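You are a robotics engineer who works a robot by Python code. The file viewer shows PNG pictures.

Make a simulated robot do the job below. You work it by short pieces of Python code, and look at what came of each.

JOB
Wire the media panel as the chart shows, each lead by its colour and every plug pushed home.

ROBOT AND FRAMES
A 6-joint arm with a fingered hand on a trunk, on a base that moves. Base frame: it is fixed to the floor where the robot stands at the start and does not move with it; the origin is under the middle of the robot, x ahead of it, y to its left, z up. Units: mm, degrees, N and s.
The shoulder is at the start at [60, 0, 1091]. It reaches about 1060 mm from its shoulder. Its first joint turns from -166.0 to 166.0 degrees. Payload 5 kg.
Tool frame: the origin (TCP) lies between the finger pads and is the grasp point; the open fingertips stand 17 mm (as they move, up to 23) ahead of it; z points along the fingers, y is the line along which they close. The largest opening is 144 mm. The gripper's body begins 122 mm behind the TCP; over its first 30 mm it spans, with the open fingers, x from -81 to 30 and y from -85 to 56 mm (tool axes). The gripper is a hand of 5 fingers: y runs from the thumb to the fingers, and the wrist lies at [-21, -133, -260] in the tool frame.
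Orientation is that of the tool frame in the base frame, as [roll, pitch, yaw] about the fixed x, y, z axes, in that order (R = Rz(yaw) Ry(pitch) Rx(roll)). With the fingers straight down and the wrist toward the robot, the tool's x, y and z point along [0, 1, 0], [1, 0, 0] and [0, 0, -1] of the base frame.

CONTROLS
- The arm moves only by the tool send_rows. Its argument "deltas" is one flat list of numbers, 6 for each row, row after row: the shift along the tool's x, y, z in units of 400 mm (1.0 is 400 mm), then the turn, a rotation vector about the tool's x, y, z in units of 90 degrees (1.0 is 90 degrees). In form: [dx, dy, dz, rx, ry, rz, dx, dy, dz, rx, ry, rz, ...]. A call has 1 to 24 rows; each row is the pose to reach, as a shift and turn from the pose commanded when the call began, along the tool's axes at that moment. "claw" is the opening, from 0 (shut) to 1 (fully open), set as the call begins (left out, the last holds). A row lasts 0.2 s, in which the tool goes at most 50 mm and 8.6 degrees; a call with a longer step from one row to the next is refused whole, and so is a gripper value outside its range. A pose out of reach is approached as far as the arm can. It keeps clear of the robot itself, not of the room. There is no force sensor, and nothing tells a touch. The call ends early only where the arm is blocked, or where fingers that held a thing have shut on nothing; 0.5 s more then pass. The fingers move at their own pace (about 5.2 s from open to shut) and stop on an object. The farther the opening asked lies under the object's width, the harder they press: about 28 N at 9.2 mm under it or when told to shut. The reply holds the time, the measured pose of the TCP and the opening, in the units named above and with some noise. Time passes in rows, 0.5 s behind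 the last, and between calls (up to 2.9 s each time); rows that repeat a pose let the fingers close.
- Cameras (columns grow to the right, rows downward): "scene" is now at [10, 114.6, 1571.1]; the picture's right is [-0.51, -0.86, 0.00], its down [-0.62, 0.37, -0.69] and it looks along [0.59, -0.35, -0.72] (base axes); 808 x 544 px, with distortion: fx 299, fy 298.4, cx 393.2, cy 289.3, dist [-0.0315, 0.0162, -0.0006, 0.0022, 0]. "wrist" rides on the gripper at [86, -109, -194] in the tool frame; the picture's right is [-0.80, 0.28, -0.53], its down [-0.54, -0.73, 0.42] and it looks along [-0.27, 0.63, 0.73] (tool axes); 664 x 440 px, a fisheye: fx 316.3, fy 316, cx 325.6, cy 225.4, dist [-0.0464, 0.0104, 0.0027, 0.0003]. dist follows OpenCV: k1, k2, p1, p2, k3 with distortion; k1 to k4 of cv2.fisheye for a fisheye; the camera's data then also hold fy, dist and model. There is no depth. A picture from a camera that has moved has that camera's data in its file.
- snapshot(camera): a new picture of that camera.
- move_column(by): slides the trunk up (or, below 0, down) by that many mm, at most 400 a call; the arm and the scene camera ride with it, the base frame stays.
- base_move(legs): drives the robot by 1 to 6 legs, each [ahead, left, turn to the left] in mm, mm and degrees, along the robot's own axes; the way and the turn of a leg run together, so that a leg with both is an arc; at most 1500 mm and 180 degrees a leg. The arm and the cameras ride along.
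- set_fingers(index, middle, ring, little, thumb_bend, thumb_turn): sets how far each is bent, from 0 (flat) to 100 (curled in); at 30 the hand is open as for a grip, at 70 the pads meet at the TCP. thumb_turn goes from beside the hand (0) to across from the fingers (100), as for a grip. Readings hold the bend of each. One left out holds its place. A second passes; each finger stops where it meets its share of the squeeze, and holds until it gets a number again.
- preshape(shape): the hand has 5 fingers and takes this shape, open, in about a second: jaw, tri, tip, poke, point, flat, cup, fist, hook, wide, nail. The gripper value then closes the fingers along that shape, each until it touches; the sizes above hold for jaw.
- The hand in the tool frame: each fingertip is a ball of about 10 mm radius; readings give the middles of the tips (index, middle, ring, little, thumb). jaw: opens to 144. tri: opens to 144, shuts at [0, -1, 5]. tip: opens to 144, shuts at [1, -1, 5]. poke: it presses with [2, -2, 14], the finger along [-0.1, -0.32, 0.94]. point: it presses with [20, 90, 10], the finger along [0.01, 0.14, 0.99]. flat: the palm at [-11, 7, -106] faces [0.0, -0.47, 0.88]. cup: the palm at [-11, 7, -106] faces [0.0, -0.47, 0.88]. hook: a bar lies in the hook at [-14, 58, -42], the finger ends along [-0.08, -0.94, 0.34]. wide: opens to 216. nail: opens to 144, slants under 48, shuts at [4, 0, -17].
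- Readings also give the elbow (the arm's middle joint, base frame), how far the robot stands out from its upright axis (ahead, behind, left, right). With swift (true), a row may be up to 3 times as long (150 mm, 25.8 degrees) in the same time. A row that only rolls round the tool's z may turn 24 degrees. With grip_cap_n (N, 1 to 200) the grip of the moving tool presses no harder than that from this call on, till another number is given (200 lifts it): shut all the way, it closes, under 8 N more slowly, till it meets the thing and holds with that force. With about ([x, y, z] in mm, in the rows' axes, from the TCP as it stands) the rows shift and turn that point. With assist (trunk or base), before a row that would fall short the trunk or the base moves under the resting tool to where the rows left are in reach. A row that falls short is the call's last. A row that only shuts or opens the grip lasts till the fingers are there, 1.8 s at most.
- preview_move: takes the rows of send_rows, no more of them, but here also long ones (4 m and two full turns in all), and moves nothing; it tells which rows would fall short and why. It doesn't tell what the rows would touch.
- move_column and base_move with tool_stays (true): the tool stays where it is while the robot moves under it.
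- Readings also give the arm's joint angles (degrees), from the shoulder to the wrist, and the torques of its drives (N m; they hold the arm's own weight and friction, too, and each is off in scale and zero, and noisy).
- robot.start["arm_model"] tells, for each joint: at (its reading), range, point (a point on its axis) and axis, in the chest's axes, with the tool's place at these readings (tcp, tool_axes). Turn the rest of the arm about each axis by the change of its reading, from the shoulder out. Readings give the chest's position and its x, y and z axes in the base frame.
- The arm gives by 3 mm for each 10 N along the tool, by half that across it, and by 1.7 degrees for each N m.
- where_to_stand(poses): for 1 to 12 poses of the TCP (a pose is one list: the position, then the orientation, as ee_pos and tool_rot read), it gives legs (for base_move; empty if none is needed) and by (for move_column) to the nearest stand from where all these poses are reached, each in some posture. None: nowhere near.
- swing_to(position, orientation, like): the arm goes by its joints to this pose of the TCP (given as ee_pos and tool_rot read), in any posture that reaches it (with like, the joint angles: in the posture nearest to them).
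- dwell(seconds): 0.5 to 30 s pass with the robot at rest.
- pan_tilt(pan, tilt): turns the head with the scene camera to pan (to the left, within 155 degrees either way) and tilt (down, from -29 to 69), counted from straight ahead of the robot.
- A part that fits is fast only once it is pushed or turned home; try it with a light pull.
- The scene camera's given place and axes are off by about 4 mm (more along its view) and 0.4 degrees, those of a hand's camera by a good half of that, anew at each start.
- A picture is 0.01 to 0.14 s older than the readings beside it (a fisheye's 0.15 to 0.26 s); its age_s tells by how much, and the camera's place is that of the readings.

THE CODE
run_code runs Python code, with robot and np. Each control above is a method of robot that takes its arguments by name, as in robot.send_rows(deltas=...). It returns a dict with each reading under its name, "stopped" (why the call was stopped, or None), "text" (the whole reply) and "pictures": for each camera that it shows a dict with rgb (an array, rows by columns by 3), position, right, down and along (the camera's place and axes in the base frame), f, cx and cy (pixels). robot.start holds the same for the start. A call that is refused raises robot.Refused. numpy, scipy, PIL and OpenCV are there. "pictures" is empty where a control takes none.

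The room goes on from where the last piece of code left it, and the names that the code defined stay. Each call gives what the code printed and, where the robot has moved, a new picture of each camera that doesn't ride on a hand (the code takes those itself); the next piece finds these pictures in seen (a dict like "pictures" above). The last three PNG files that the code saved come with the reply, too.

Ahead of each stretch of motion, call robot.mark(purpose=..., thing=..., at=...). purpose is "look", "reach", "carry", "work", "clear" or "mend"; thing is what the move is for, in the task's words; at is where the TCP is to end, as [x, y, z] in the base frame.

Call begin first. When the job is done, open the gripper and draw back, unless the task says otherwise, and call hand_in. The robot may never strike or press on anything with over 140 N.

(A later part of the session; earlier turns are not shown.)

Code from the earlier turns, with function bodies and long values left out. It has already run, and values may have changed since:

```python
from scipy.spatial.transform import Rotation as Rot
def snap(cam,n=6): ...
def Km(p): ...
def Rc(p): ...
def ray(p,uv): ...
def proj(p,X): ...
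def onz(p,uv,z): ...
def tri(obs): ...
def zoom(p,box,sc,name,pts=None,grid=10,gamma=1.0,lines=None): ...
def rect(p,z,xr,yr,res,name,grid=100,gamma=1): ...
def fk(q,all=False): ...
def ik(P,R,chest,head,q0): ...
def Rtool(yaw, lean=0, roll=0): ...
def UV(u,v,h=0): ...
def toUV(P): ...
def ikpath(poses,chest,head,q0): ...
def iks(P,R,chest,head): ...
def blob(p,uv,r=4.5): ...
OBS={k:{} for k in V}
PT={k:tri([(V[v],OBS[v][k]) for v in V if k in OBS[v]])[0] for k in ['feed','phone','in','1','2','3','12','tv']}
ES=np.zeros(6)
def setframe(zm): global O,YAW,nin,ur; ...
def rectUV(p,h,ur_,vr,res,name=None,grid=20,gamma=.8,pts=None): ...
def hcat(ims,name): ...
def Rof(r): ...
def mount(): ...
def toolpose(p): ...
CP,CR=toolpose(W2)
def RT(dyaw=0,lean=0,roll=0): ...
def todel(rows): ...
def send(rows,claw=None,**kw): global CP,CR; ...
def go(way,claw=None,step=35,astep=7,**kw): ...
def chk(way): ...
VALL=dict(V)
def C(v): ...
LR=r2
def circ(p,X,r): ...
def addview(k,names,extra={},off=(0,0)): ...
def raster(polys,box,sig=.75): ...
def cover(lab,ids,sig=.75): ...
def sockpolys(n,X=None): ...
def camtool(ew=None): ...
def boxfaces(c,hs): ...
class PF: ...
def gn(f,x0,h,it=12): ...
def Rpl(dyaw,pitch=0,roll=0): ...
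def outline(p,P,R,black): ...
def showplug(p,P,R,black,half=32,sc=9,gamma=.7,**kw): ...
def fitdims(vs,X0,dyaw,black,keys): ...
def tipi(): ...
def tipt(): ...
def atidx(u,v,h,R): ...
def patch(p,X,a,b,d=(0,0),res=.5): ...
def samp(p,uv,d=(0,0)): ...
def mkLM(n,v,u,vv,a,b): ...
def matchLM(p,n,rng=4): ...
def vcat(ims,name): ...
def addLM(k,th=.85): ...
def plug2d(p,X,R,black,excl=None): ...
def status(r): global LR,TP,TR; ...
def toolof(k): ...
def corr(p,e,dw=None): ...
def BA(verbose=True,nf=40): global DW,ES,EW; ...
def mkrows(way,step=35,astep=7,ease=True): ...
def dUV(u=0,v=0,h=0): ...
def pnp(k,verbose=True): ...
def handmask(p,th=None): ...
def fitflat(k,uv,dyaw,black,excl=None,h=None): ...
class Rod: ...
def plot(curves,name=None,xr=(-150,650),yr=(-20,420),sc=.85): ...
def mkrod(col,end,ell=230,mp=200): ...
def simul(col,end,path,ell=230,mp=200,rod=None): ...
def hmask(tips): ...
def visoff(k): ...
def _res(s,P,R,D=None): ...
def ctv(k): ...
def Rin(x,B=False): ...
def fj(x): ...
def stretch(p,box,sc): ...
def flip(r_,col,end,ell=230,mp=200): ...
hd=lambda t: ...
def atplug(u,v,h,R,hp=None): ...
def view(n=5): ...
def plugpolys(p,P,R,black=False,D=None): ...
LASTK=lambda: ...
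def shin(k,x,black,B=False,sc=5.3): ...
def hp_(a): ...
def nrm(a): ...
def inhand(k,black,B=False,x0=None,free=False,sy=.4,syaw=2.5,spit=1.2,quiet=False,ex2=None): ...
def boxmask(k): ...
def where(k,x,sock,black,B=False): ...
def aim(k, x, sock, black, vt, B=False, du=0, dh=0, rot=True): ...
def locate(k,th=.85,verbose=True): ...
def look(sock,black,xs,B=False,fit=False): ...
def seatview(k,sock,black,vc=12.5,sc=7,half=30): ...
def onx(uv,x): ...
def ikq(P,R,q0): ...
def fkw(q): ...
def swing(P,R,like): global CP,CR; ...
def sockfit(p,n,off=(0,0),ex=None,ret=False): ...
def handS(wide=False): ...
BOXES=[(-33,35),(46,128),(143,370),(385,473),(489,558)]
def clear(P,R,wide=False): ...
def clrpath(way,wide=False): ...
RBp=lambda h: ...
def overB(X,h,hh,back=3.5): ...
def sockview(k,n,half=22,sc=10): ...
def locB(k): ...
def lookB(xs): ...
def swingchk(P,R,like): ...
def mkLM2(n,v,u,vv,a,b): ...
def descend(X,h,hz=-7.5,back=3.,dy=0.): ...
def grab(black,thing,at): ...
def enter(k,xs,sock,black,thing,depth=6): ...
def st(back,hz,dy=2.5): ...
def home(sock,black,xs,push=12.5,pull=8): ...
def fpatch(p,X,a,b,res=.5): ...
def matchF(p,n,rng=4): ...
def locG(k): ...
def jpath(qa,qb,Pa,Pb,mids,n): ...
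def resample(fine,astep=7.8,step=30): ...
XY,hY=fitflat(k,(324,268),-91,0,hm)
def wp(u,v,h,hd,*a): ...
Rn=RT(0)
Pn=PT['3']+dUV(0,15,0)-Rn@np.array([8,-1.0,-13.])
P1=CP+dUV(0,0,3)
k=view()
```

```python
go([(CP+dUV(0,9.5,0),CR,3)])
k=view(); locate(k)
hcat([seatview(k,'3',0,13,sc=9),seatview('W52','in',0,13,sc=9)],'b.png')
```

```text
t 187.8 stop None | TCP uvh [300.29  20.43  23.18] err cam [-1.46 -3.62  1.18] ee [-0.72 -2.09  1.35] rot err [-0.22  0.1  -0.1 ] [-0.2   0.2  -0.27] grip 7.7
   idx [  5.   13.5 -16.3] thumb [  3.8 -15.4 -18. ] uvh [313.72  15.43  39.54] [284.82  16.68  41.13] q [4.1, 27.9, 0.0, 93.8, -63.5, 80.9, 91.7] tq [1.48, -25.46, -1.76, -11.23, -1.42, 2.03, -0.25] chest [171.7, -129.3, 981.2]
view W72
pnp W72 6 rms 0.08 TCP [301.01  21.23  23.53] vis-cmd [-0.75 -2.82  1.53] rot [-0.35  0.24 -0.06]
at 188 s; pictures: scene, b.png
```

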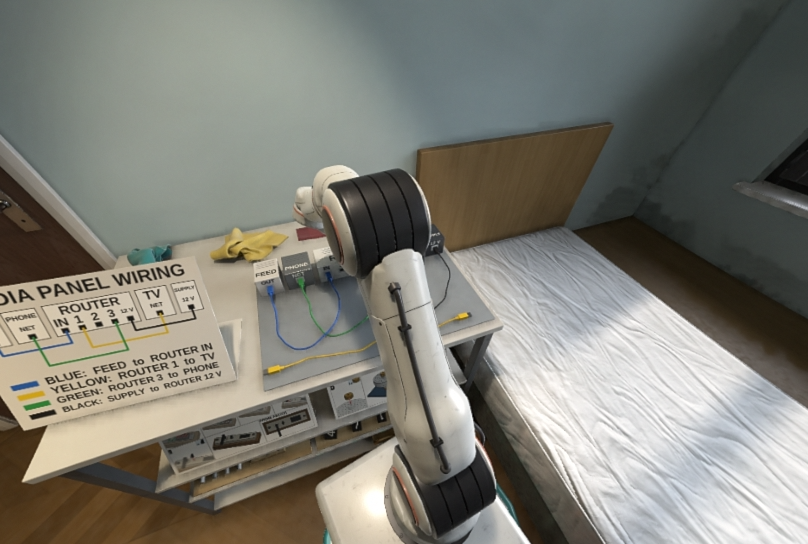

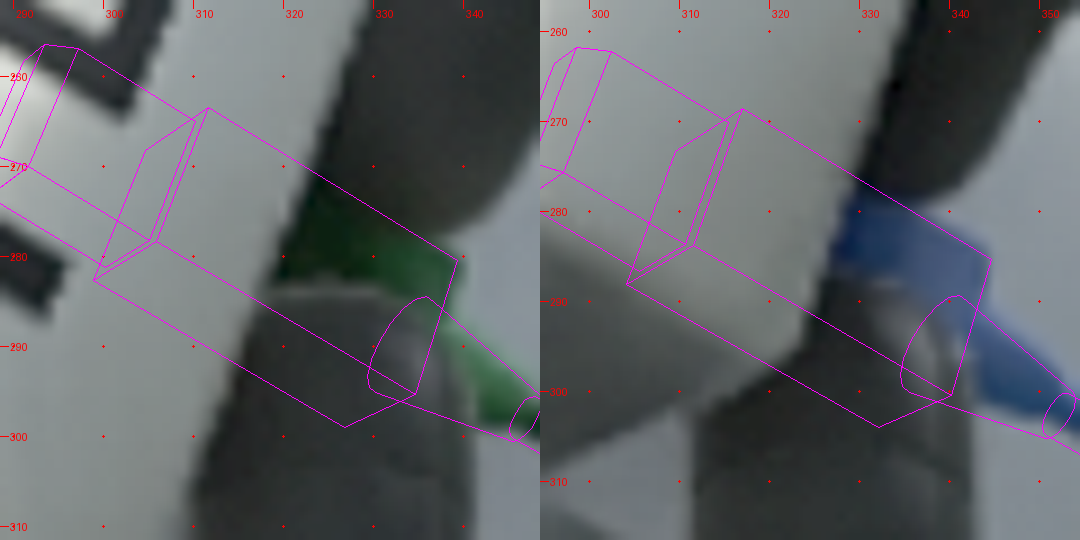

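```python
Rg=RT(hY); HP=np.array([5.5,-1.5,-11.]); uy=toUV(XY)
robot.mark(purpose='clear',thing='green plug in ROUTER 3',at=(CP+dUV(0,8,28)).tolist())
P1=CP+dUV(-.5,-2,2); send([(P1,CR),(P1,CR)],claw=.155)
robot.mark(purpose='reach',thing='yellow lead, right plug',at=atplug(uy[0],uy[1],3,Rg).tolist())
way=[(CP+dUV(0,9,26),CR,16),(UV(345,95,72),RT(-25)),(UV(430,205,66),RT(-70)),(atplug(uy[0],uy[1],46,Rg),Rg)]
chk(way); clrpath(way); go(way)
k=view(); hm=hmask(VALL[k]['tips'])
XY,hY=fitflat(k,proj(C(k),XY)[0],hY,0,hm)
hcat([zoom(VALL[k],(150,100,664,440),2,None,grid=50,gamma=.7),showplug(C(k),XY,Rpl(hY),0,half=40,sc=7,gamma=.7)],'a.png')
rectUV(corr(snap('scene'),ES),3,(-100,600),(-60,330),.5,'b.png',grid=50)
```

```text
t 188.7 stop None | TCP uvh [301.72  21.55  24.84] err cam [ 0.47 -0.5   0.84] ee [-0.1  -0.01 -0.75] rot err [-0.23  0.07  0.12] [-0.2   0.   -0.17] grip 15.0
   idx [  3.5  17.9 -15.9] thumb [  3.8 -18.6 -17.3] uvh [319.57  18.11  40.82] [283.06  17.73  42.07] q [4.1, 28.0, 0.0, 93.6, -63.4, 81.3, 91.5] tq [0.48, -26.72, -2.12, -13.98, -2.08, -0.03, 0.1] chest [170.9, -127.4, 980.7]
rows 17 end q [ 36.  22.   0. 102. -51. 111. 124.] max joint step 4.7 max err 0.0 min q6 82.0
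box 8.0 index row 0 | chart 200.9 wrist row 0 | mat 37.8 index row 0 | 
t 192.5 stop None | TCP uvh [477.25 266.53  35.65] err cam [-0.36 -1.35  0.65] ee [-0.97  0.64  0.15] rot err [0.24 0.08 0.15] [0.2  0.1  0.05] grip 22.9
   idx [  2.8  22.  -14.7] thumb [  3.2 -23.  -18.4] uvh [479.37 288.66  50.26] [481.12 243.71  54.15] q [36.1, 21.2, 0.0, 101.9, -50.5, 111.1, 123.9] tq [-0.64, -21.94, -1.88, -11.77, -0.93, 1.27, 0.05] chest [169.1, -128.2, 980.7]
view W73
plug at [484.78 266.09   4.51] heading -92.3 rms 1.22
at 193 s; pictures: scene, a.png, b.png
```

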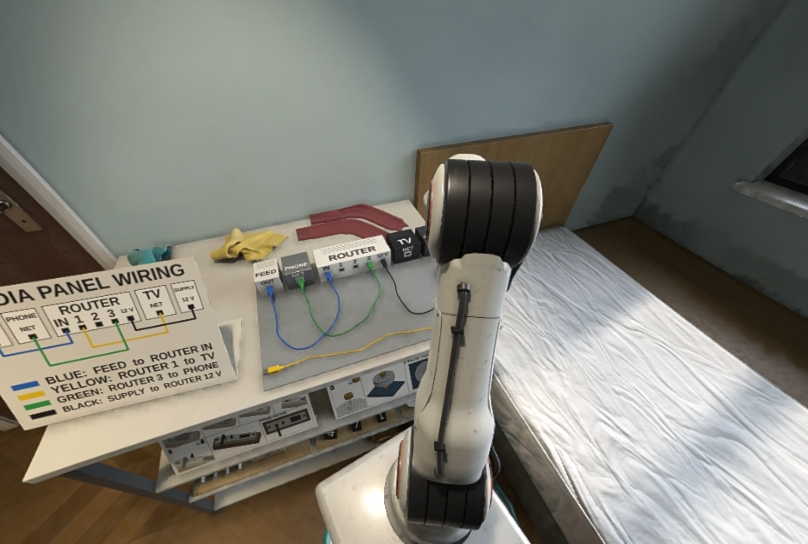

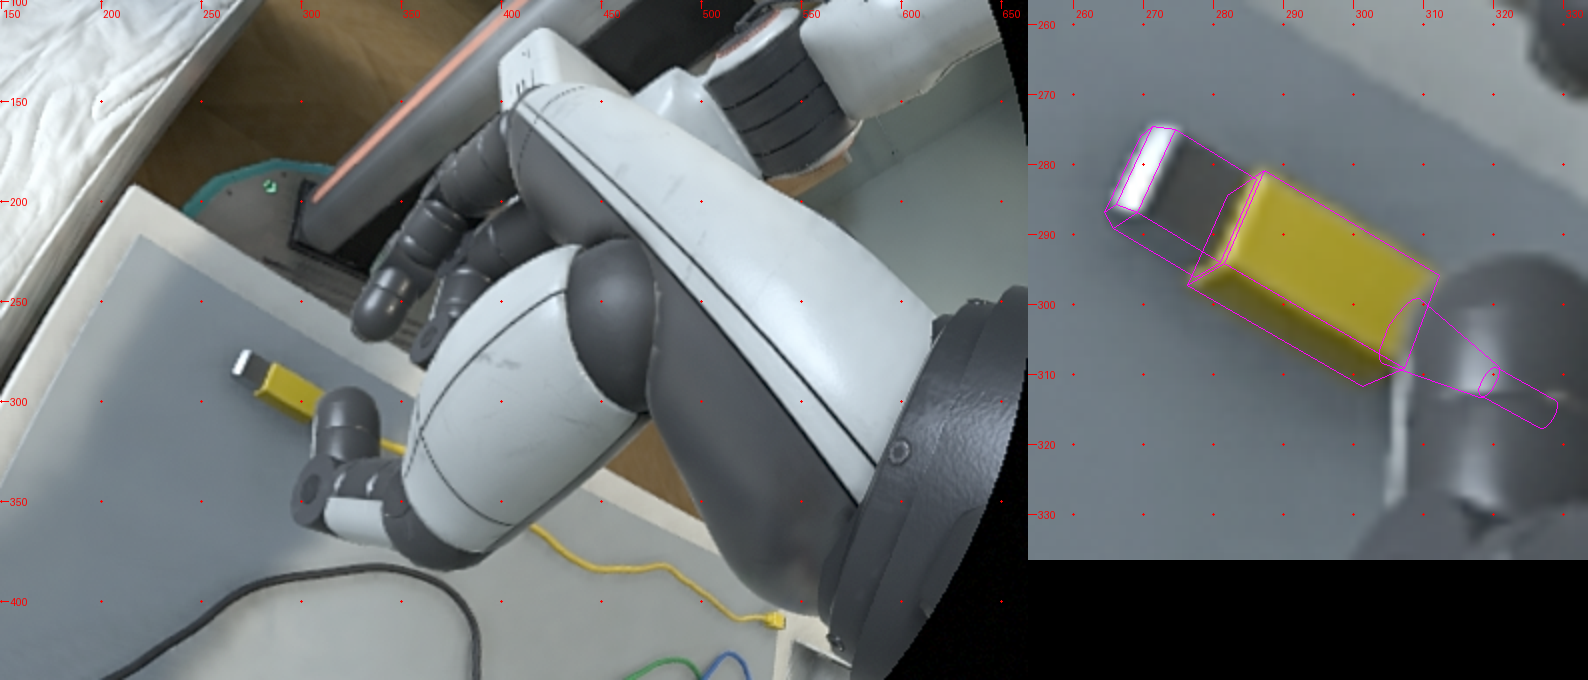

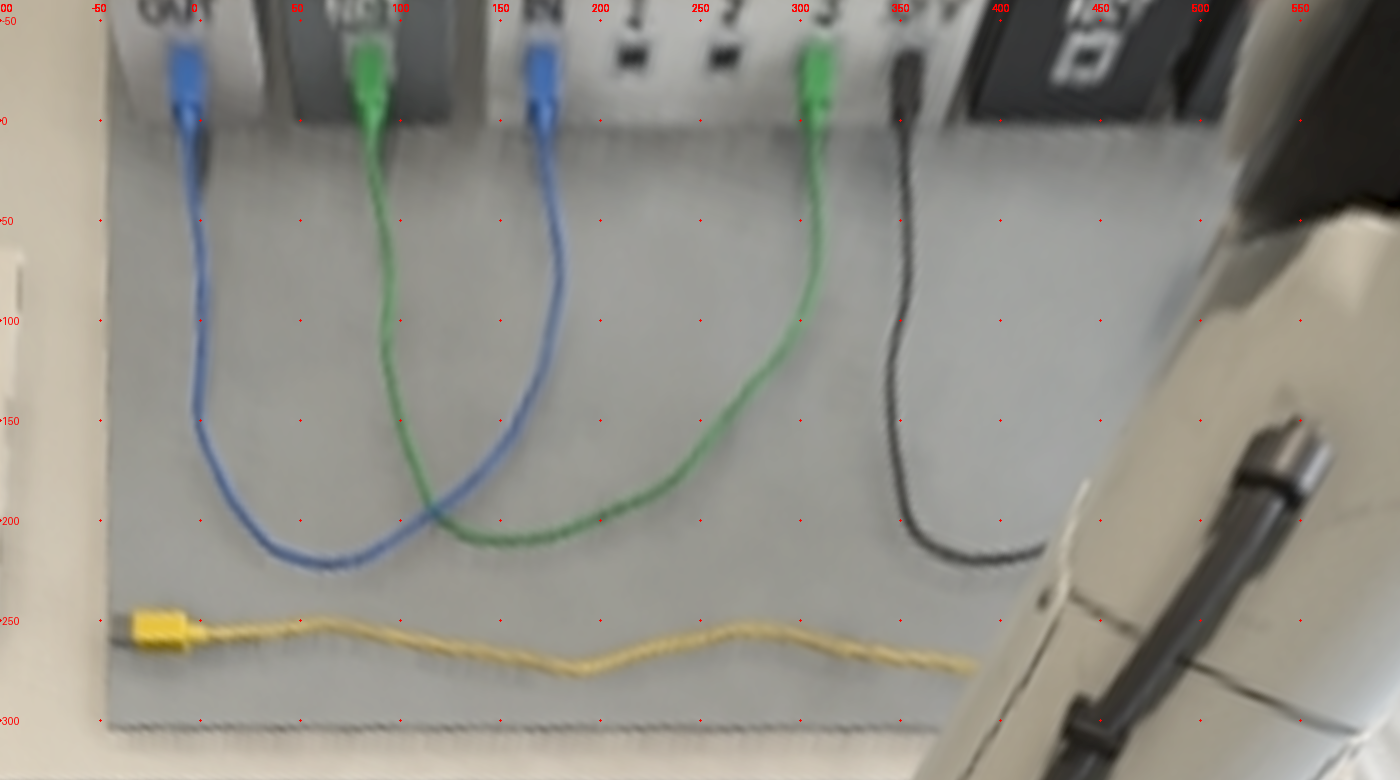

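```python
descend(XY,hY,back=3.5)
k=view(); x=inhand(k,0,free=True,x0=[6.6,0,-11.5,0,0,0])
hcat([zoom(VALL[k],(150,150,500,440),2.5,None,grid=50,gamma=.7),shin(k,x,0,sc=8)],'a.png')
```

```text
t 193.9 stop None | TCP uvh [480.24 266.54  -7.35] err cam [ 0.94 -0.06  0.15] ee [0.38 1.87 1.15] rot err [ 0.11  0.17 -0.05] [ 0.1   0.3  -0.36] grip 23.1
   idx [  2.8  22.  -14.7] thumb [  3.2 -23.  -18.4] uvh [482.13 288.66   7.32] [484.28 243.72  11.11] q [36.3, 25.0, 0.0, 103.1, -47.2, 104.4, 128.6] tq [0.27, -22.4, -2.23, -10.74, -0.75, 1.24, 0.06] chest [169.1, -128.3, 980.7]
view W74
inhand W74 [  6.06  -1.21 -10.63   0.42  -0.56  -0.13] mid [  3.    -0.5  -16.55] rms 1.44 tip [ 31.96  -1.4  -10.37]
at 194 s; pictures: scene, a.png
```

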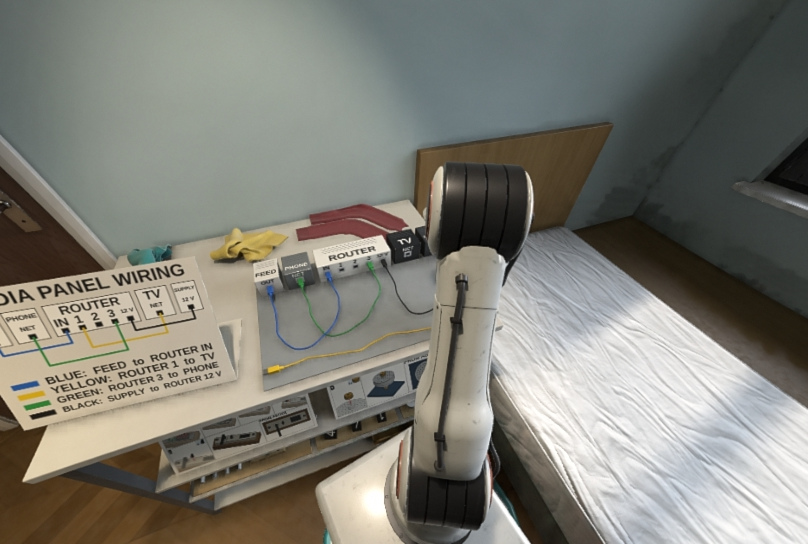

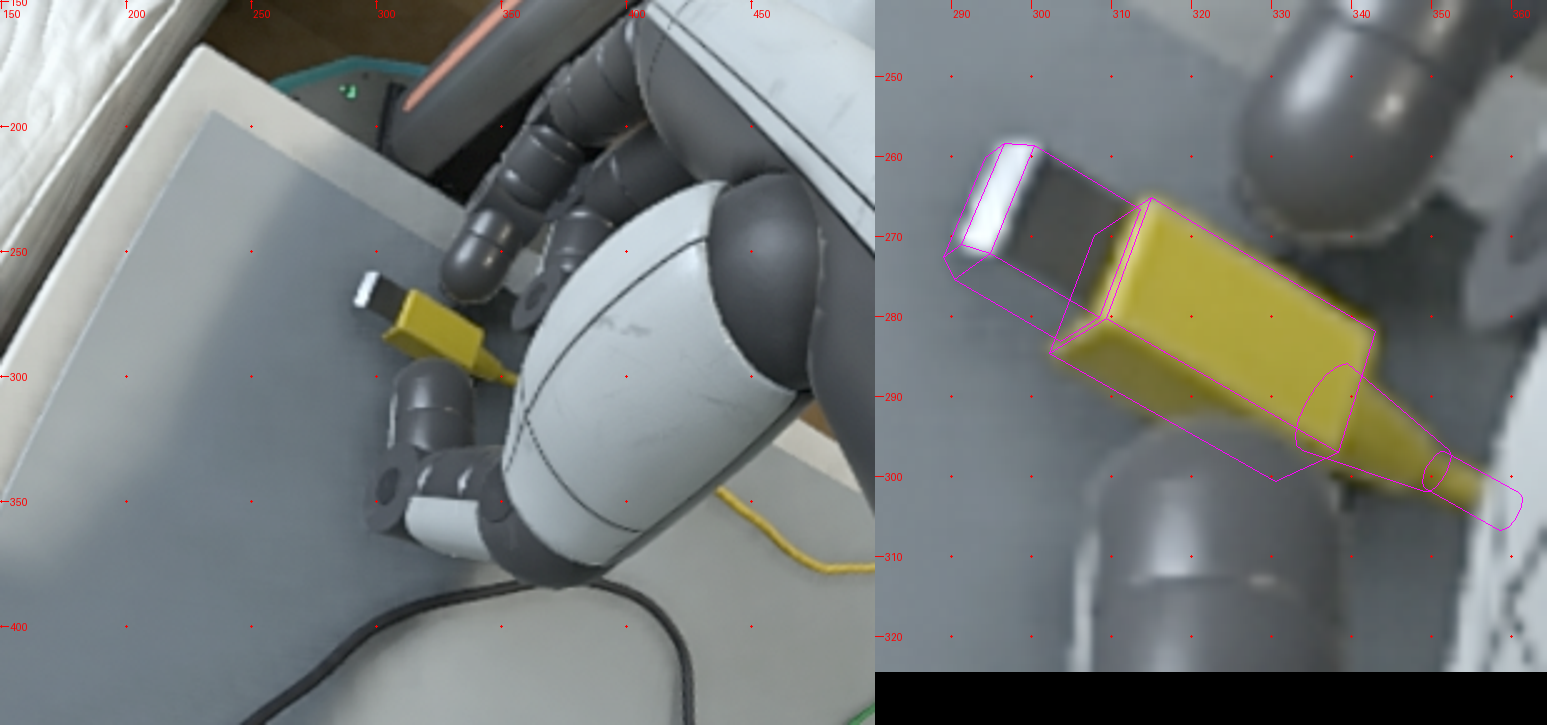

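```python
HP=np.array([6,-1.3,-10.7])
way=[wp(505,262,85,-92),wp(512,215,140,-82),wp(462,118,112,-48),wp(435,64,58,-12),wp(430,48,34,0,14)]
print(robot.preview_move(deltas=todel([w[:2] for w in way]))['text'])
grab(0,'yellow plug to TV',atplug(430,13,32,RT(0)).tolist())
if 4<LR['grip_width']<18:
    way=[(CP+dUV(1,0,20),CR,8)]+way; chk(way); clrpath(way)
    go(way,claw=0,grip_cap_n=22)
    k=view(); locate(k); x=inhand(k,0,x0=[6,-1.3,-10.7,0,0,0]); where(k,x,'tv',0)
    hcat([zoom(VALL[k],(60,100,560,440),2,None,grid=50,gamma=.7,pts=proj(C(k),PT['tv'])),shin(k,x,0,sc=7)],'a.png')
    rectUV(corr(snap('scene'),ES),3,(-100,600),(-60,330),.5,'b.png',grid=50)
```

```text
every row is in reach
fingertips at the last pose, as now bent (base frame): [[742.0, -450.0, 847.0], [732.0, -420.0, 899.0], [710.0, -412.0, 911.0], [695.0, -407.0, 920.0], [750.0, -405.0, 850.0]]
t 195.2 stop None | TCP uvh [479.04 266.37  -7.4 ] err cam [-0.26 -0.24  0.9 ] ee [-0.42  0.8   0.55] rot err [ 0.1   0.08 -0.08] [ 0.1   0.3  -0.36] grip 8.7
   idx [  5.4  13.  -15.9] thumb [  3.5 -16.9 -18.3] uvh [483.91 279.59   8.48] [483.16 249.64  10.93] q [36.3, 25.1, 0.0, 103.1, -47.1, 104.3, 128.7] tq [1.04, -22.14, -1.56, -11.76, -0.82, 1.45, 0.03] chest [169.1, -128.3, 980.7]
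rows 21 end q [ 18.  24.   0. 100. -63.  70.  88.] max joint step 8.0 max err 0.0 min q6 70.0
box 38.5 index row 20 | chart 328.2 wrist row 20 | mat -2.3 index row 0 | 
t 199.8 stop None | TCP uvh [431.81  51.89  23.06] err cam [ 0.51 -2.11 -0.24] ee [ 1.04 -1.25 -1.35] rot err [ 0.05 -0.03 -0.02] [ 0.1  -0.   -0.17] grip 7.0
   idx [  8.2  13.  -16.4] thumb [  3.5 -16.3 -18.1] uvh [444.82  43.67  39.45] [415.52  48.38  41.17] q [17.8, 23.9, 0.0, 100.1, -63.1, 69.4, 87.7] tq [0.62, -25.23, -1.16, -14.4, -1.93, -0.17, 0.1] chest [169.5, -128.0, 980.7]
view W75
pnp W75 8 rms 0.29 TCP [431.33  54.11  23.3 ] vis-cmd [ 0.03  0.11 -0.  ] rot [-0.15 -0.13  0.36]
inhand W75 [  7.78  -1.5  -10.75   6.82   1.53   8.48] mid [  5.85  -1.65 -17.25] rms 1.60 tip [ 33.49  -4.57 -11.44]
  rel socket: tip [-2.96 20.56  2.64] centre [-0.04 46.28  2.01] yaw,pitch,roll [6.46 1.38 8.34]
at 200 s; pictures: scene, a.png, b.png
```

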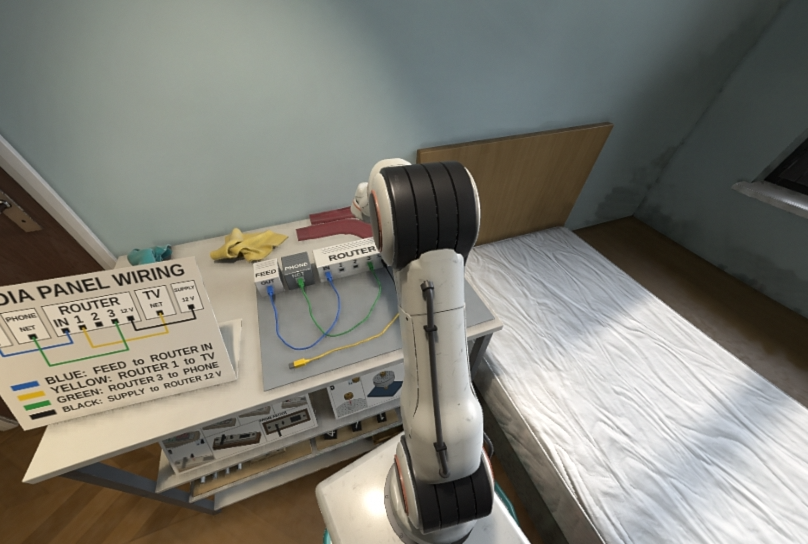

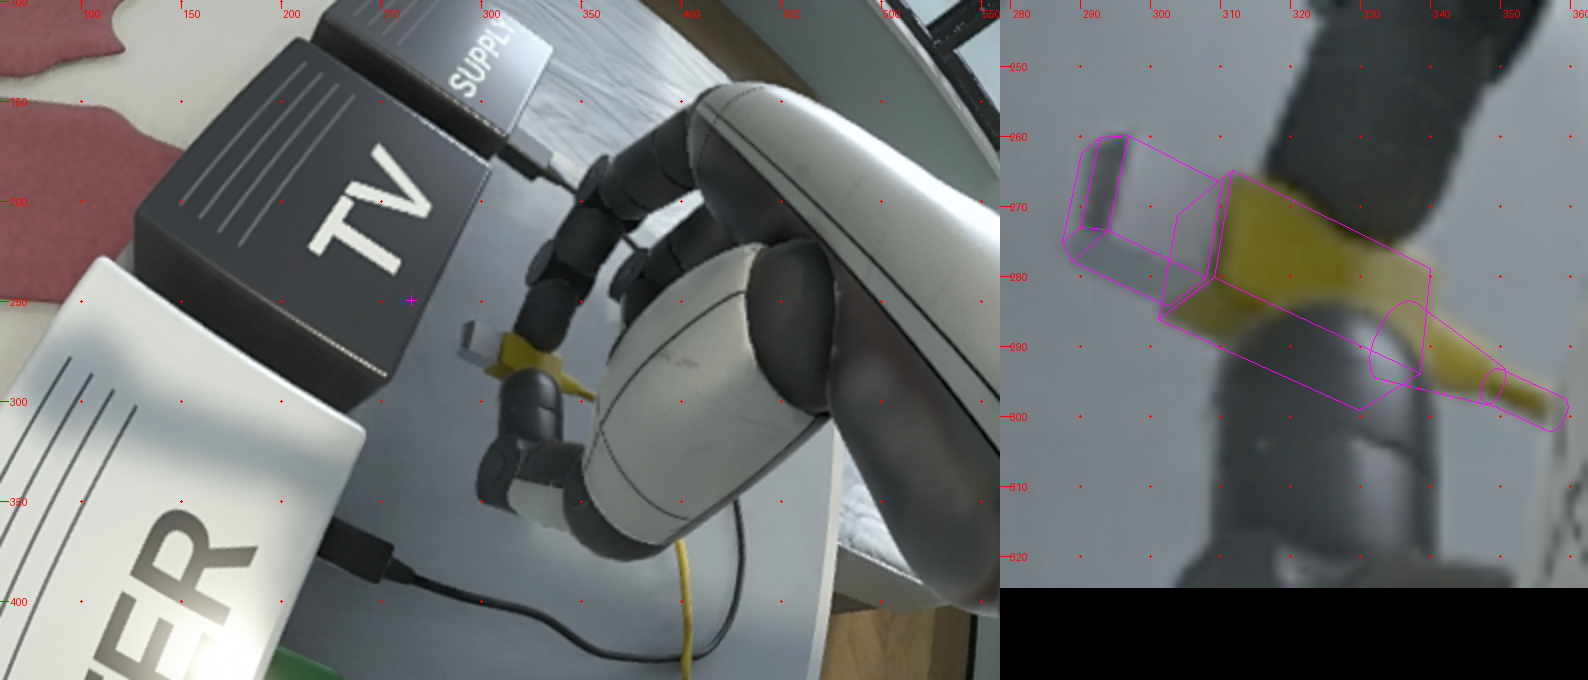

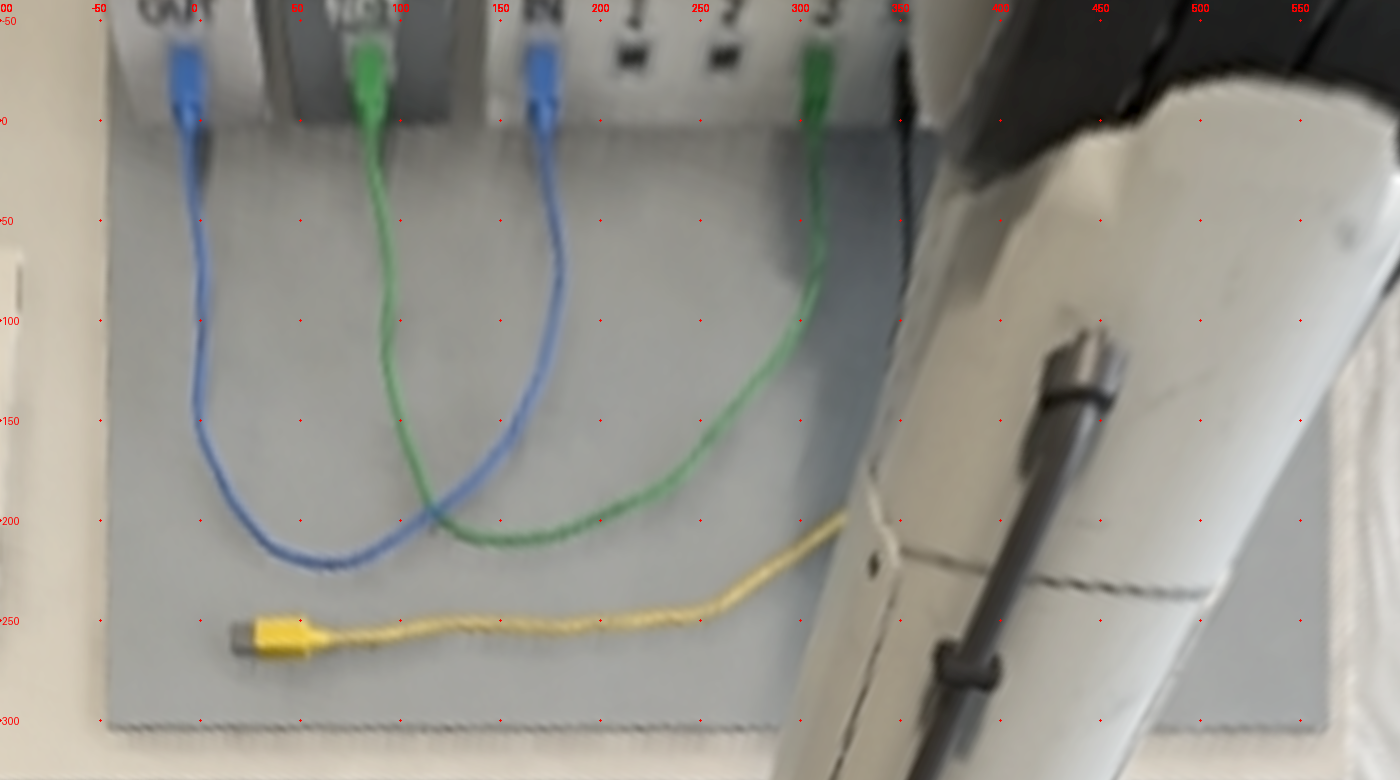

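```python
xa=inhand('W75',0,x0=x,syaw=20); xb=inhand('W75',0,x0=x,syaw=20,spit=20); xc=inhand('W75',0,x0=[7.8,-1.5,-10.7,9,4,0],syaw=20,spit=20)
k=view(); locate(k); xd=inhand(k,0,x0=x,syaw=20,spit=5)
hcat([zoom(VALL['W75'],(280,245,360,315),9,None,grid=10,gamma=.6),shin('W75',xb,0,sc=9)],'a.png')
for q in (x,xa,xb,xc,xd): where(k,q,'tv',0)
print(toUV(PT['tv']),toUV(PT['1']),toUV(PT['3']),toUV(PT['sup']),toUV(PT['12']),toUV(PT['in']))
print({n:(OBS[k][n]-proj(C(k),PT[n])[0]).round(2) for n in OBS[k]})
print([kk for kk in OBS if 'tv' in OBS[kk]])
```

```text
inhand W75 [  7.78  -1.5  -10.75   6.82   1.53   8.48] mid [  5.85  -1.65 -17.25] rms 1.57 tip [ 33.49  -4.57 -11.44]
inhand W75 [  8.36  -1.58 -10.83   8.35   4.25   7.15] mid [  5.85  -1.65 -17.25] rms 1.52 tip [ 33.92  -5.33 -12.75]
inhand W75 [  8.39  -1.6  -10.8    8.42   4.51   6.88] mid [  5.85  -1.65 -17.25] rms 1.51 tip [ 33.93  -5.38 -12.83]
view W76
pnp W76 8 rms 0.28 TCP [431.32  54.1   23.3 ] vis-cmd [ 0.02  0.1  -0.  ] rot [-0.14 -0.13  0.36]
inhand W76 [  8.27  -1.46 -10.58   8.39   4.28   6.89] mid [  5.85  -1.65 -17.25] rms 1.50 tip [ 33.82  -5.23 -12.51]
  rel socket: tip [-2.97 20.54  2.64] centre [-0.05 46.27  2.01] yaw,pitch,roll [6.46 1.39 8.35]
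  rel socket: tip [-2.97 20.54  2.64] centre [-0.05 46.27  2.01] yaw,pitch,roll [6.46 1.39 8.35]
  rel socket: tip [-3.73 20.11  3.95] centre [-0.13 45.69  2.1 ] yaw,pitch,roll [8.01 4.1  7.02]
  rel socket: tip [-3.77 20.09  4.04] centre [-0.15 45.66  2.07] yaw,pitch,roll [8.08 4.36 6.76]
  rel socket: tip [-3.63 20.21  3.71] centre [-0.01 45.79  1.85] yaw,pitch,roll [8.05 4.13 6.77]
[429.9    0.01  32.01] [212.78   0.02  31.99] [300.76   0.05  32.  ] [524.01   0.    32.02] [344.81   0.06  32.01] [168.89   0.    32.  ]
{'Ltv': array([-0.13, -0.04]), 'Lsup': array([-0.07,  0.1 ]), 'Ltv1': array([ 0.18, -0.2 ]), 'Ltv2': array([0.  , 0.01]), 'Lsu1': array([ 0.32, -0.29]), 'Lsu2': array([-0.18,  0.22]), 'Lr4': array([-0.3 ,  0.85]), 'Lr5': array([ 0.13, -0.18])}
['S0', 'W1', 'W3', 'W6', 'W8']
at 200 s; pictures: a.png
```

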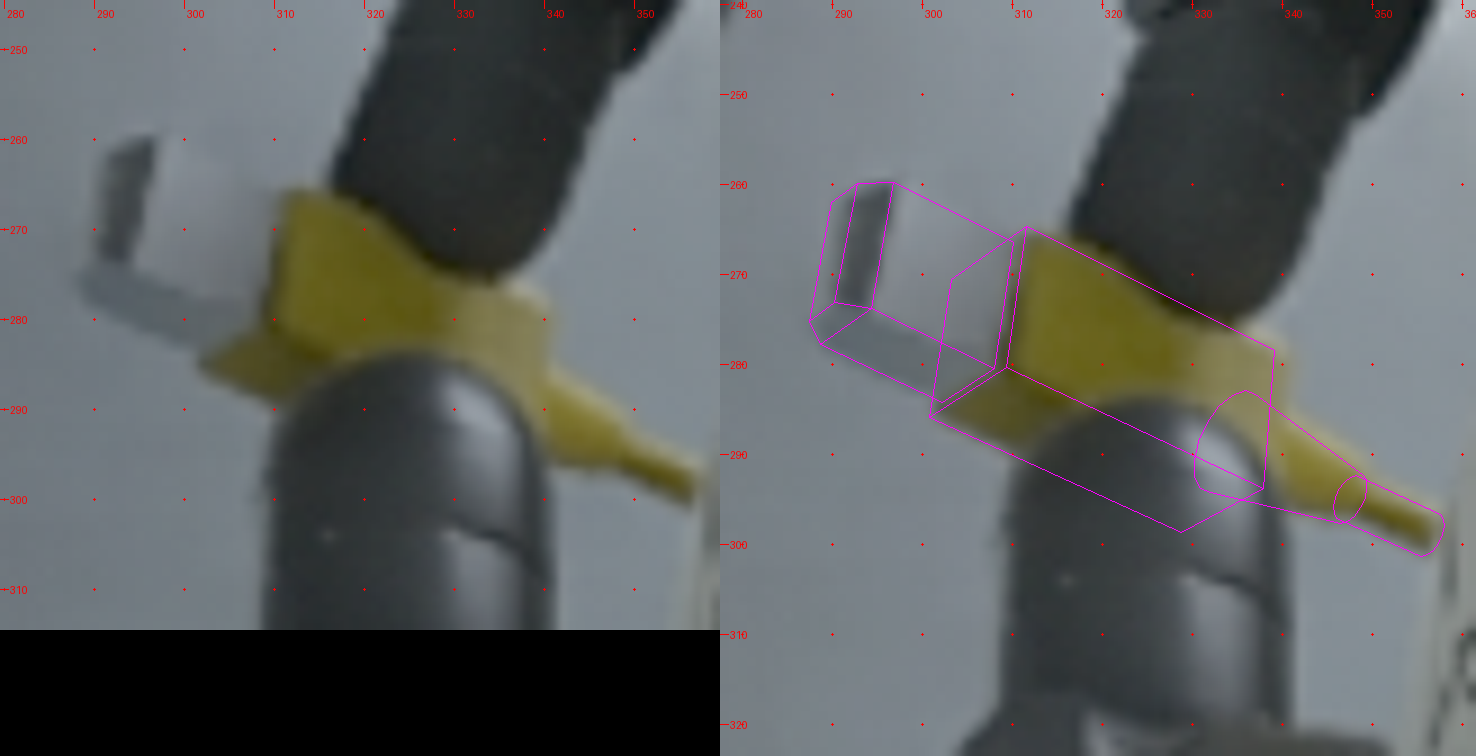

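```python
xs=(x+xd)/2; print(xs,BOXES)
def clr2(P,R):
    S=[]
    for pts,r,nm in (([(8,13,-16),(9,35,-28),(10,47,-55),(10,42,-95)],10,'index'),([(3.5,-16,-18),(3.5,-49,-32),(5,-58,-78)],11.5,'thumb'),([(5,-58,-92),(8,-48,-120)],23,'thenar')):
        pts=np.array(pts,float); X=np.array([toUV(P+R@(a+t*(b-a))) for a,b in zip(pts[:-1],pts[1:]) for t in np.linspace(0,1,9)])
        db=np.min([np.linalg.norm(np.maximum(np.maximum(np.array([a,-84,-5])-X,X-np.array([b,0,64])),0),axis=1) for a,b in BOXES],0)-r
        S.append((nm,round(db.min(),1),X[db.argmin()].round()))
    return S
for vt in (-7,-13):
    P,R=aim(k,xs,'tv',0,vt); print(toUV(P),np.degrees(Rot.from_matrix(CR.T@R).as_rotvec()),clr2(P,R))
print(clr2(*toolof('W68')),clr2(*toolof('W45')))
```

```text
[  8.02  -1.48 -10.66   7.6    2.9    7.69] [(-33, 35), (46, 128), (143, 370), (385, 473), (489, 558)]
[431.65  27.49  21.92] [-7.72 -2.24  7.44] [('index', np.float64(10.4), array([443.,  20.,  39.])), ('thumb', np.float64(3.5), array([372.,  14.,  69.])), ('thenar', np.float64(19.4), array([363.,  11., 105.]))]
[431.65  21.49  21.92] [-7.72 -2.24  7.44] [('index', np.float64(4.4), array([443.,  14.,  39.])), ('thumb', np.float64(-2.0), array([374.,   9.,  63.])), ('thenar', np.float64(18.2), array([363.,   5., 105.]))]
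[('index', np.float64(-0.8), array([315.,   9.,  46.])), ('thumb', np.float64(0.3), array([253.,  12.,  63.])), ('thenar', np.float64(37.6), array([245.,  11., 124.]))] [('index', np.float64(-1.5), array([387.,   9.,  63.])), ('thumb', np.float64(-2.8), array([295.,   9.,  65.])), ('thenar', np.float64(26.9), array([289.,   7., 113.]))]
at 200 s; pictures: none, as the robot has not moved
```

```python
Pa,Ra=aim(k,xs,'tv',0,4); Pb,_=aim(k,xs,'tv',0,-7)
robot.mark(purpose='work',thing='yellow plug into TV',at=aim(k,xs,'tv',0,-13)[0].tolist())
go([(Pa,Ra,5),(Pb,Ra,2.5)],astep=4)
k,x=look('tv',0,xs,fit=True)
```

```text
t 201.9 stop None | TCP uvh [431.65  30.23  21.6 ] err cam [ 0.    2.73 -0.32] ee [-0.92  3.81 -1.17] rot err [-0.02 -0.09  0.2 ] [-0.05 -0.08  0.05] grip 7.1
   idx [  4.2  12.7 -16.3] thumb [  5.3 -16.9 -18.1] uvh [442.54  26.91  39.35] [413.39  21.89  37.04] q [13.7, 32.6, 0.0, 89.9, -72.3, 84.7, 90.8] tq [-0.42, -28.35, -1.85, -17.31, -3.29, -2.01, 0.39] chest [168.9, -127.7, 980.7]
view W77
pnp W77 3 rms 0.07 TCP [431.05  31.43  21.87] vis-cmd [-0.6   3.94 -0.05] rot [-0.04 -0.15  0.44]
  rel socket: tip [-0.54 -3.15 -0.02] centre [-0.59 22.75 -0.04] yaw,pitch,roll [-0.1   0.03  0.1 ]
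inhand W77 [  6.28  -2.37 -11.31  -1.56   0.46  -2.33] mid [  4.75  -2.1  -17.2 ] rms 1.58 tip [ 32.17  -1.66 -11.52]
  rel socket: tip [ 2.49 -1.22  0.02] centre [-1.79 24.32  0.54] yaw,pitch,roll [ -9.5   -1.15 -10.28]
at 202 s; pictures: scene, a.png
```

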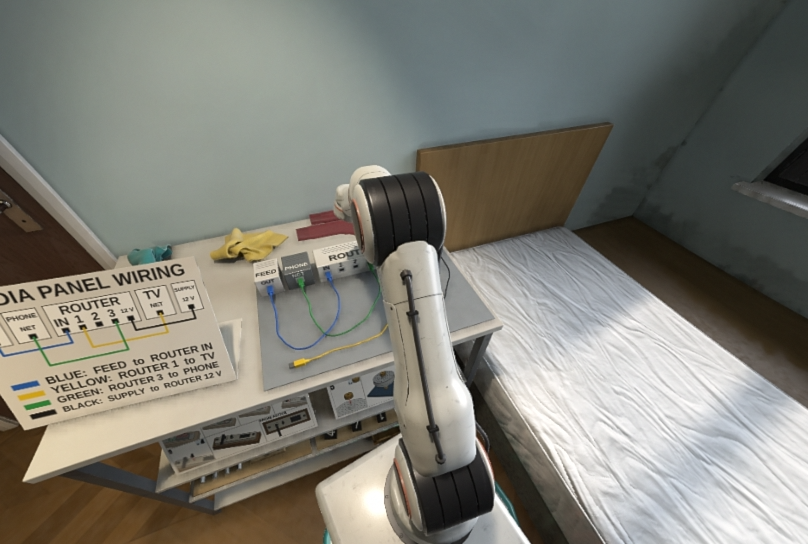

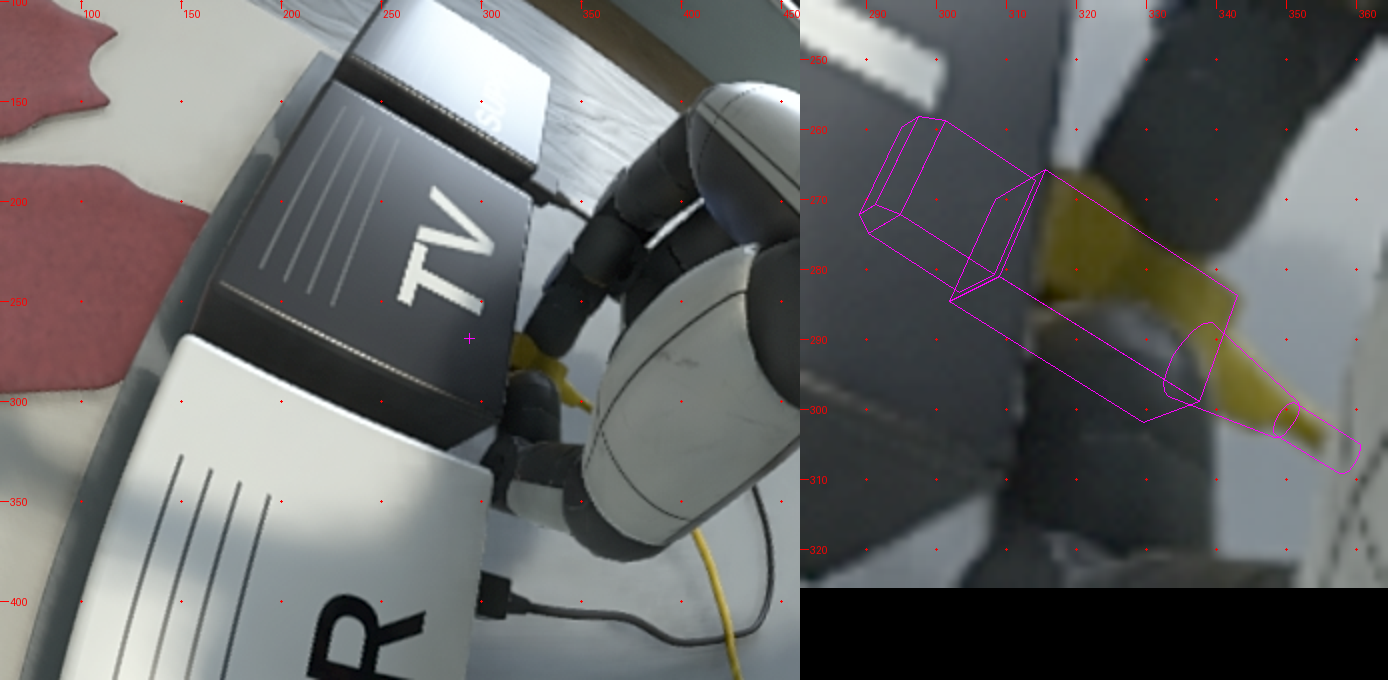

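```python
xn=np.array([6.3,-2,-11,1,0,0.]); Pa,Ra=aim(k,xn,'tv',0,8); Pa=Pa+visoff(k)
robot.mark(purpose='mend',thing='yellow plug at TV, line up again',at=Pa.tolist())
go([(CP+dUV(0,8,0),CR,6),(Pa,Ra,5)],astep=6)
k=view(); locate(k); x=inhand(k,0,x0=xn); where(k,x,'tv',0); xd=inhand(k,0,x0=x,syaw=20,spit=5); where(k,xd,'tv',0)
hcat([zoom(VALL[k],(280,245,360,315),9,None,grid=10,gamma=.6),shin(k,x,0,sc=9)],'a.png')
```

```text
t 203.2 stop None | TCP uvh [431.67  40.33  21.21] err cam [-0.12  0.08  0.2 ] ee [0.65 0.6  0.64] rot err [-0.04 -0.36  0.3 ] [-0.04 -0.2   0.08] grip 7.1
   idx [  4.2  12.7 -16.3] thumb [  5.3 -16.9 -18.1] uvh [444.44  36.24  37.49] [414.86  34.69  39.29] q [17.5, 26.0, 0.0, 97.0, -63.1, 71.0, 87.1] tq [0.72, -25.65, -1.65, -13.94, -1.96, -0.17, 0.14] chest [169.5, -128.0, 980.7]
view W78
pnp W78 4 rms 0.21 TCP [432.07  40.65  20.13] vis-cmd [ 0.28  0.4  -0.88] rot [-0.14 -0.34  0.58]
inhand W78 [  7.63  -2.14 -12.47  -3.74   0.9   -1.44] mid [  4.75  -2.1  -17.2 ] rms 1.21 tip [ 33.47  -0.45 -12.87]
  rel socket: tip [2.35 7.11 0.85] centre [ 0.15 32.91  0.55] yaw,pitch,roll [-4.86  0.67 -1.55]
inhand W78 [  7.63  -2.14 -12.47  -3.74   0.9   -1.44] mid [  4.75  -2.1  -17.2 ] rms 1.19 tip [ 33.47  -0.45 -12.87]
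  rel socket: tip [2.35 7.11 0.85] centre [ 0.15 32.91  0.55] yaw,pitch,roll [-4.86  0.67 -1.55]
at 203 s; pictures: scene, a.png
```

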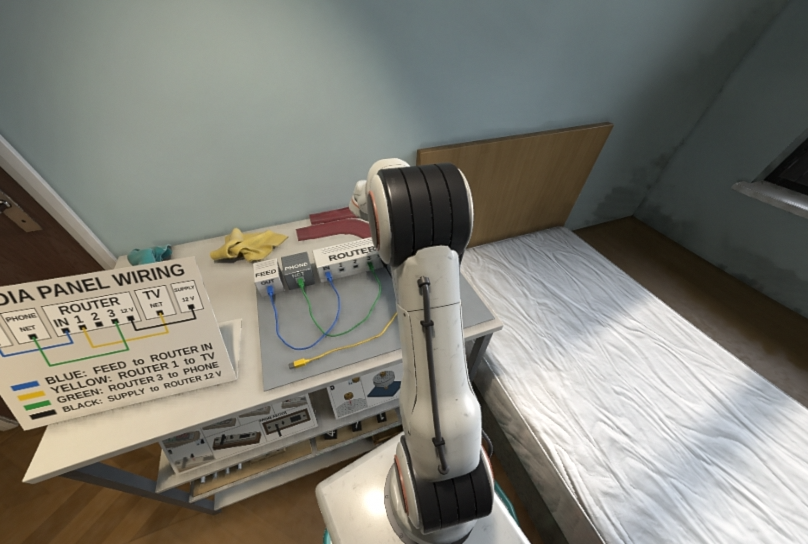

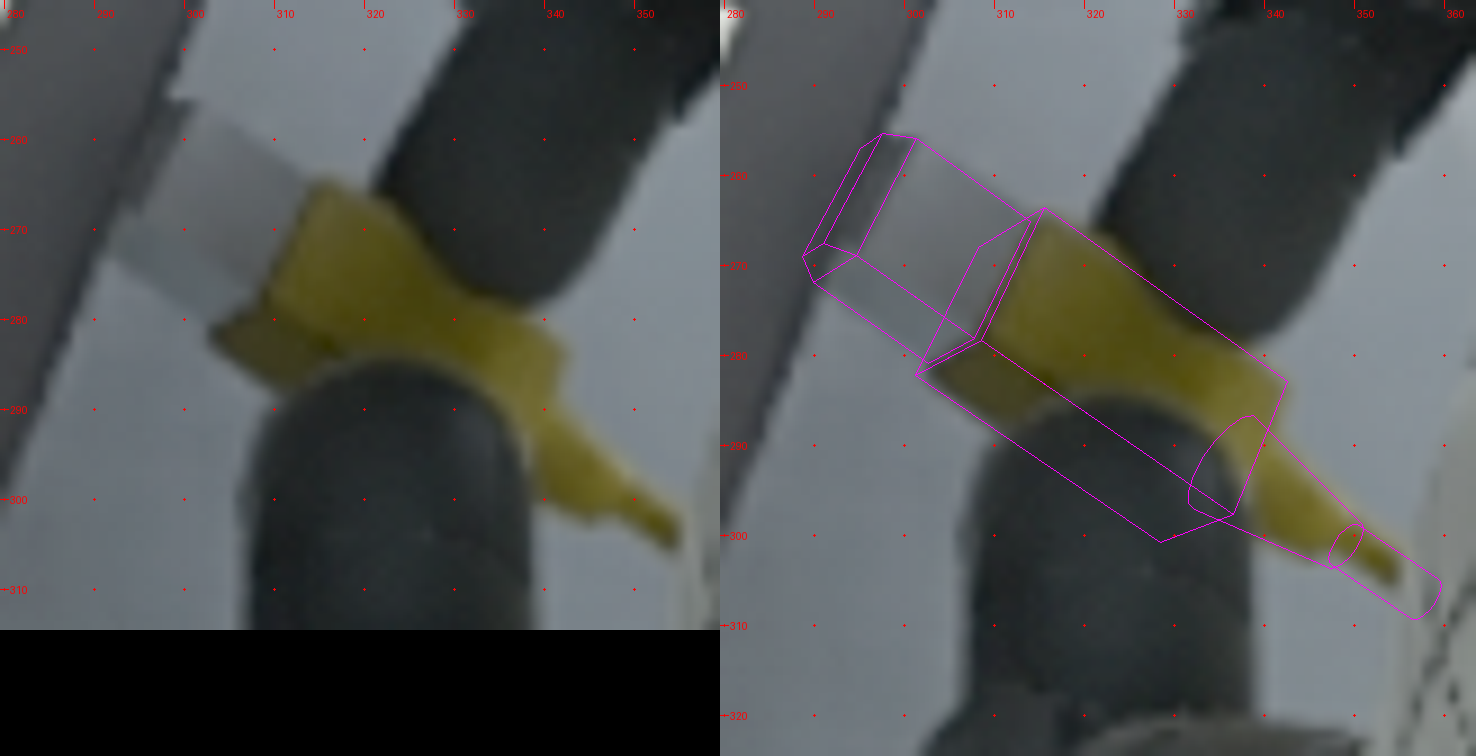

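```python
xs=np.array([7.3,-1.65,-11.7,-3.6,.9,-1.2])
Pa,Ra=aim(k,xs,'tv',0,3); Pb,_=aim(k,xs,'tv',0,-6.5)
robot.mark(purpose='work',thing='yellow plug into TV',at=aim(k,xs,'tv',0,-13)[0].tolist())
go([(Pa,Ra,1.8),(Pb,Ra,2)],astep=2)
k,x=look('tv',0,xs,fit=True)
```

```text
t 205.5 stop None | TCP uvh [432.9   26.47  21.06] err cam [ 1.42  0.09 -0.2 ] ee [-0.98  1.41 -0.61] rot err [0.01 0.03 0.35] [ 0.04 -0.02  0.13] grip 6.9
   idx [  4.2  12.7 -16.3] thumb [  3.2 -17.5 -17.8] uvh [445.67  21.27  37.01] [415.65  24.28  39.24] q [18.3, 26.7, 0.0, 95.6, -61.1, 67.8, 82.6] tq [-0.34, -26.51, -1.54, -16.45, -1.8, -0.92, 0.12] chest [169.3, -128.1, 980.7]
view W79
pnp W79 4 rms 0.14 TCP [432.45  27.67  20.79] vis-cmd [ 0.97  1.29 -0.47] rot [-0.11 -0.01  0.45]
  rel socket: tip [ 0.62 -5.54  0.6 ] centre [ 0.68 20.36  0.45] yaw,pitch,roll [0.13 0.32 0.02]
inhand W79 [ 14.73  -2.67 -12.89  -1.49   0.05  -1.87] mid [  3.7   -2.4  -17.05] rms 1.01 tip [ 40.62  -2.   -12.91]
  rel socket: tip [ -1.82 -12.88   1.38] centre [-0.8 13.   1.6] yaw,pitch,roll [ 2.26 -0.48 -0.63]
at 206 s; pictures: scene, a.png
```

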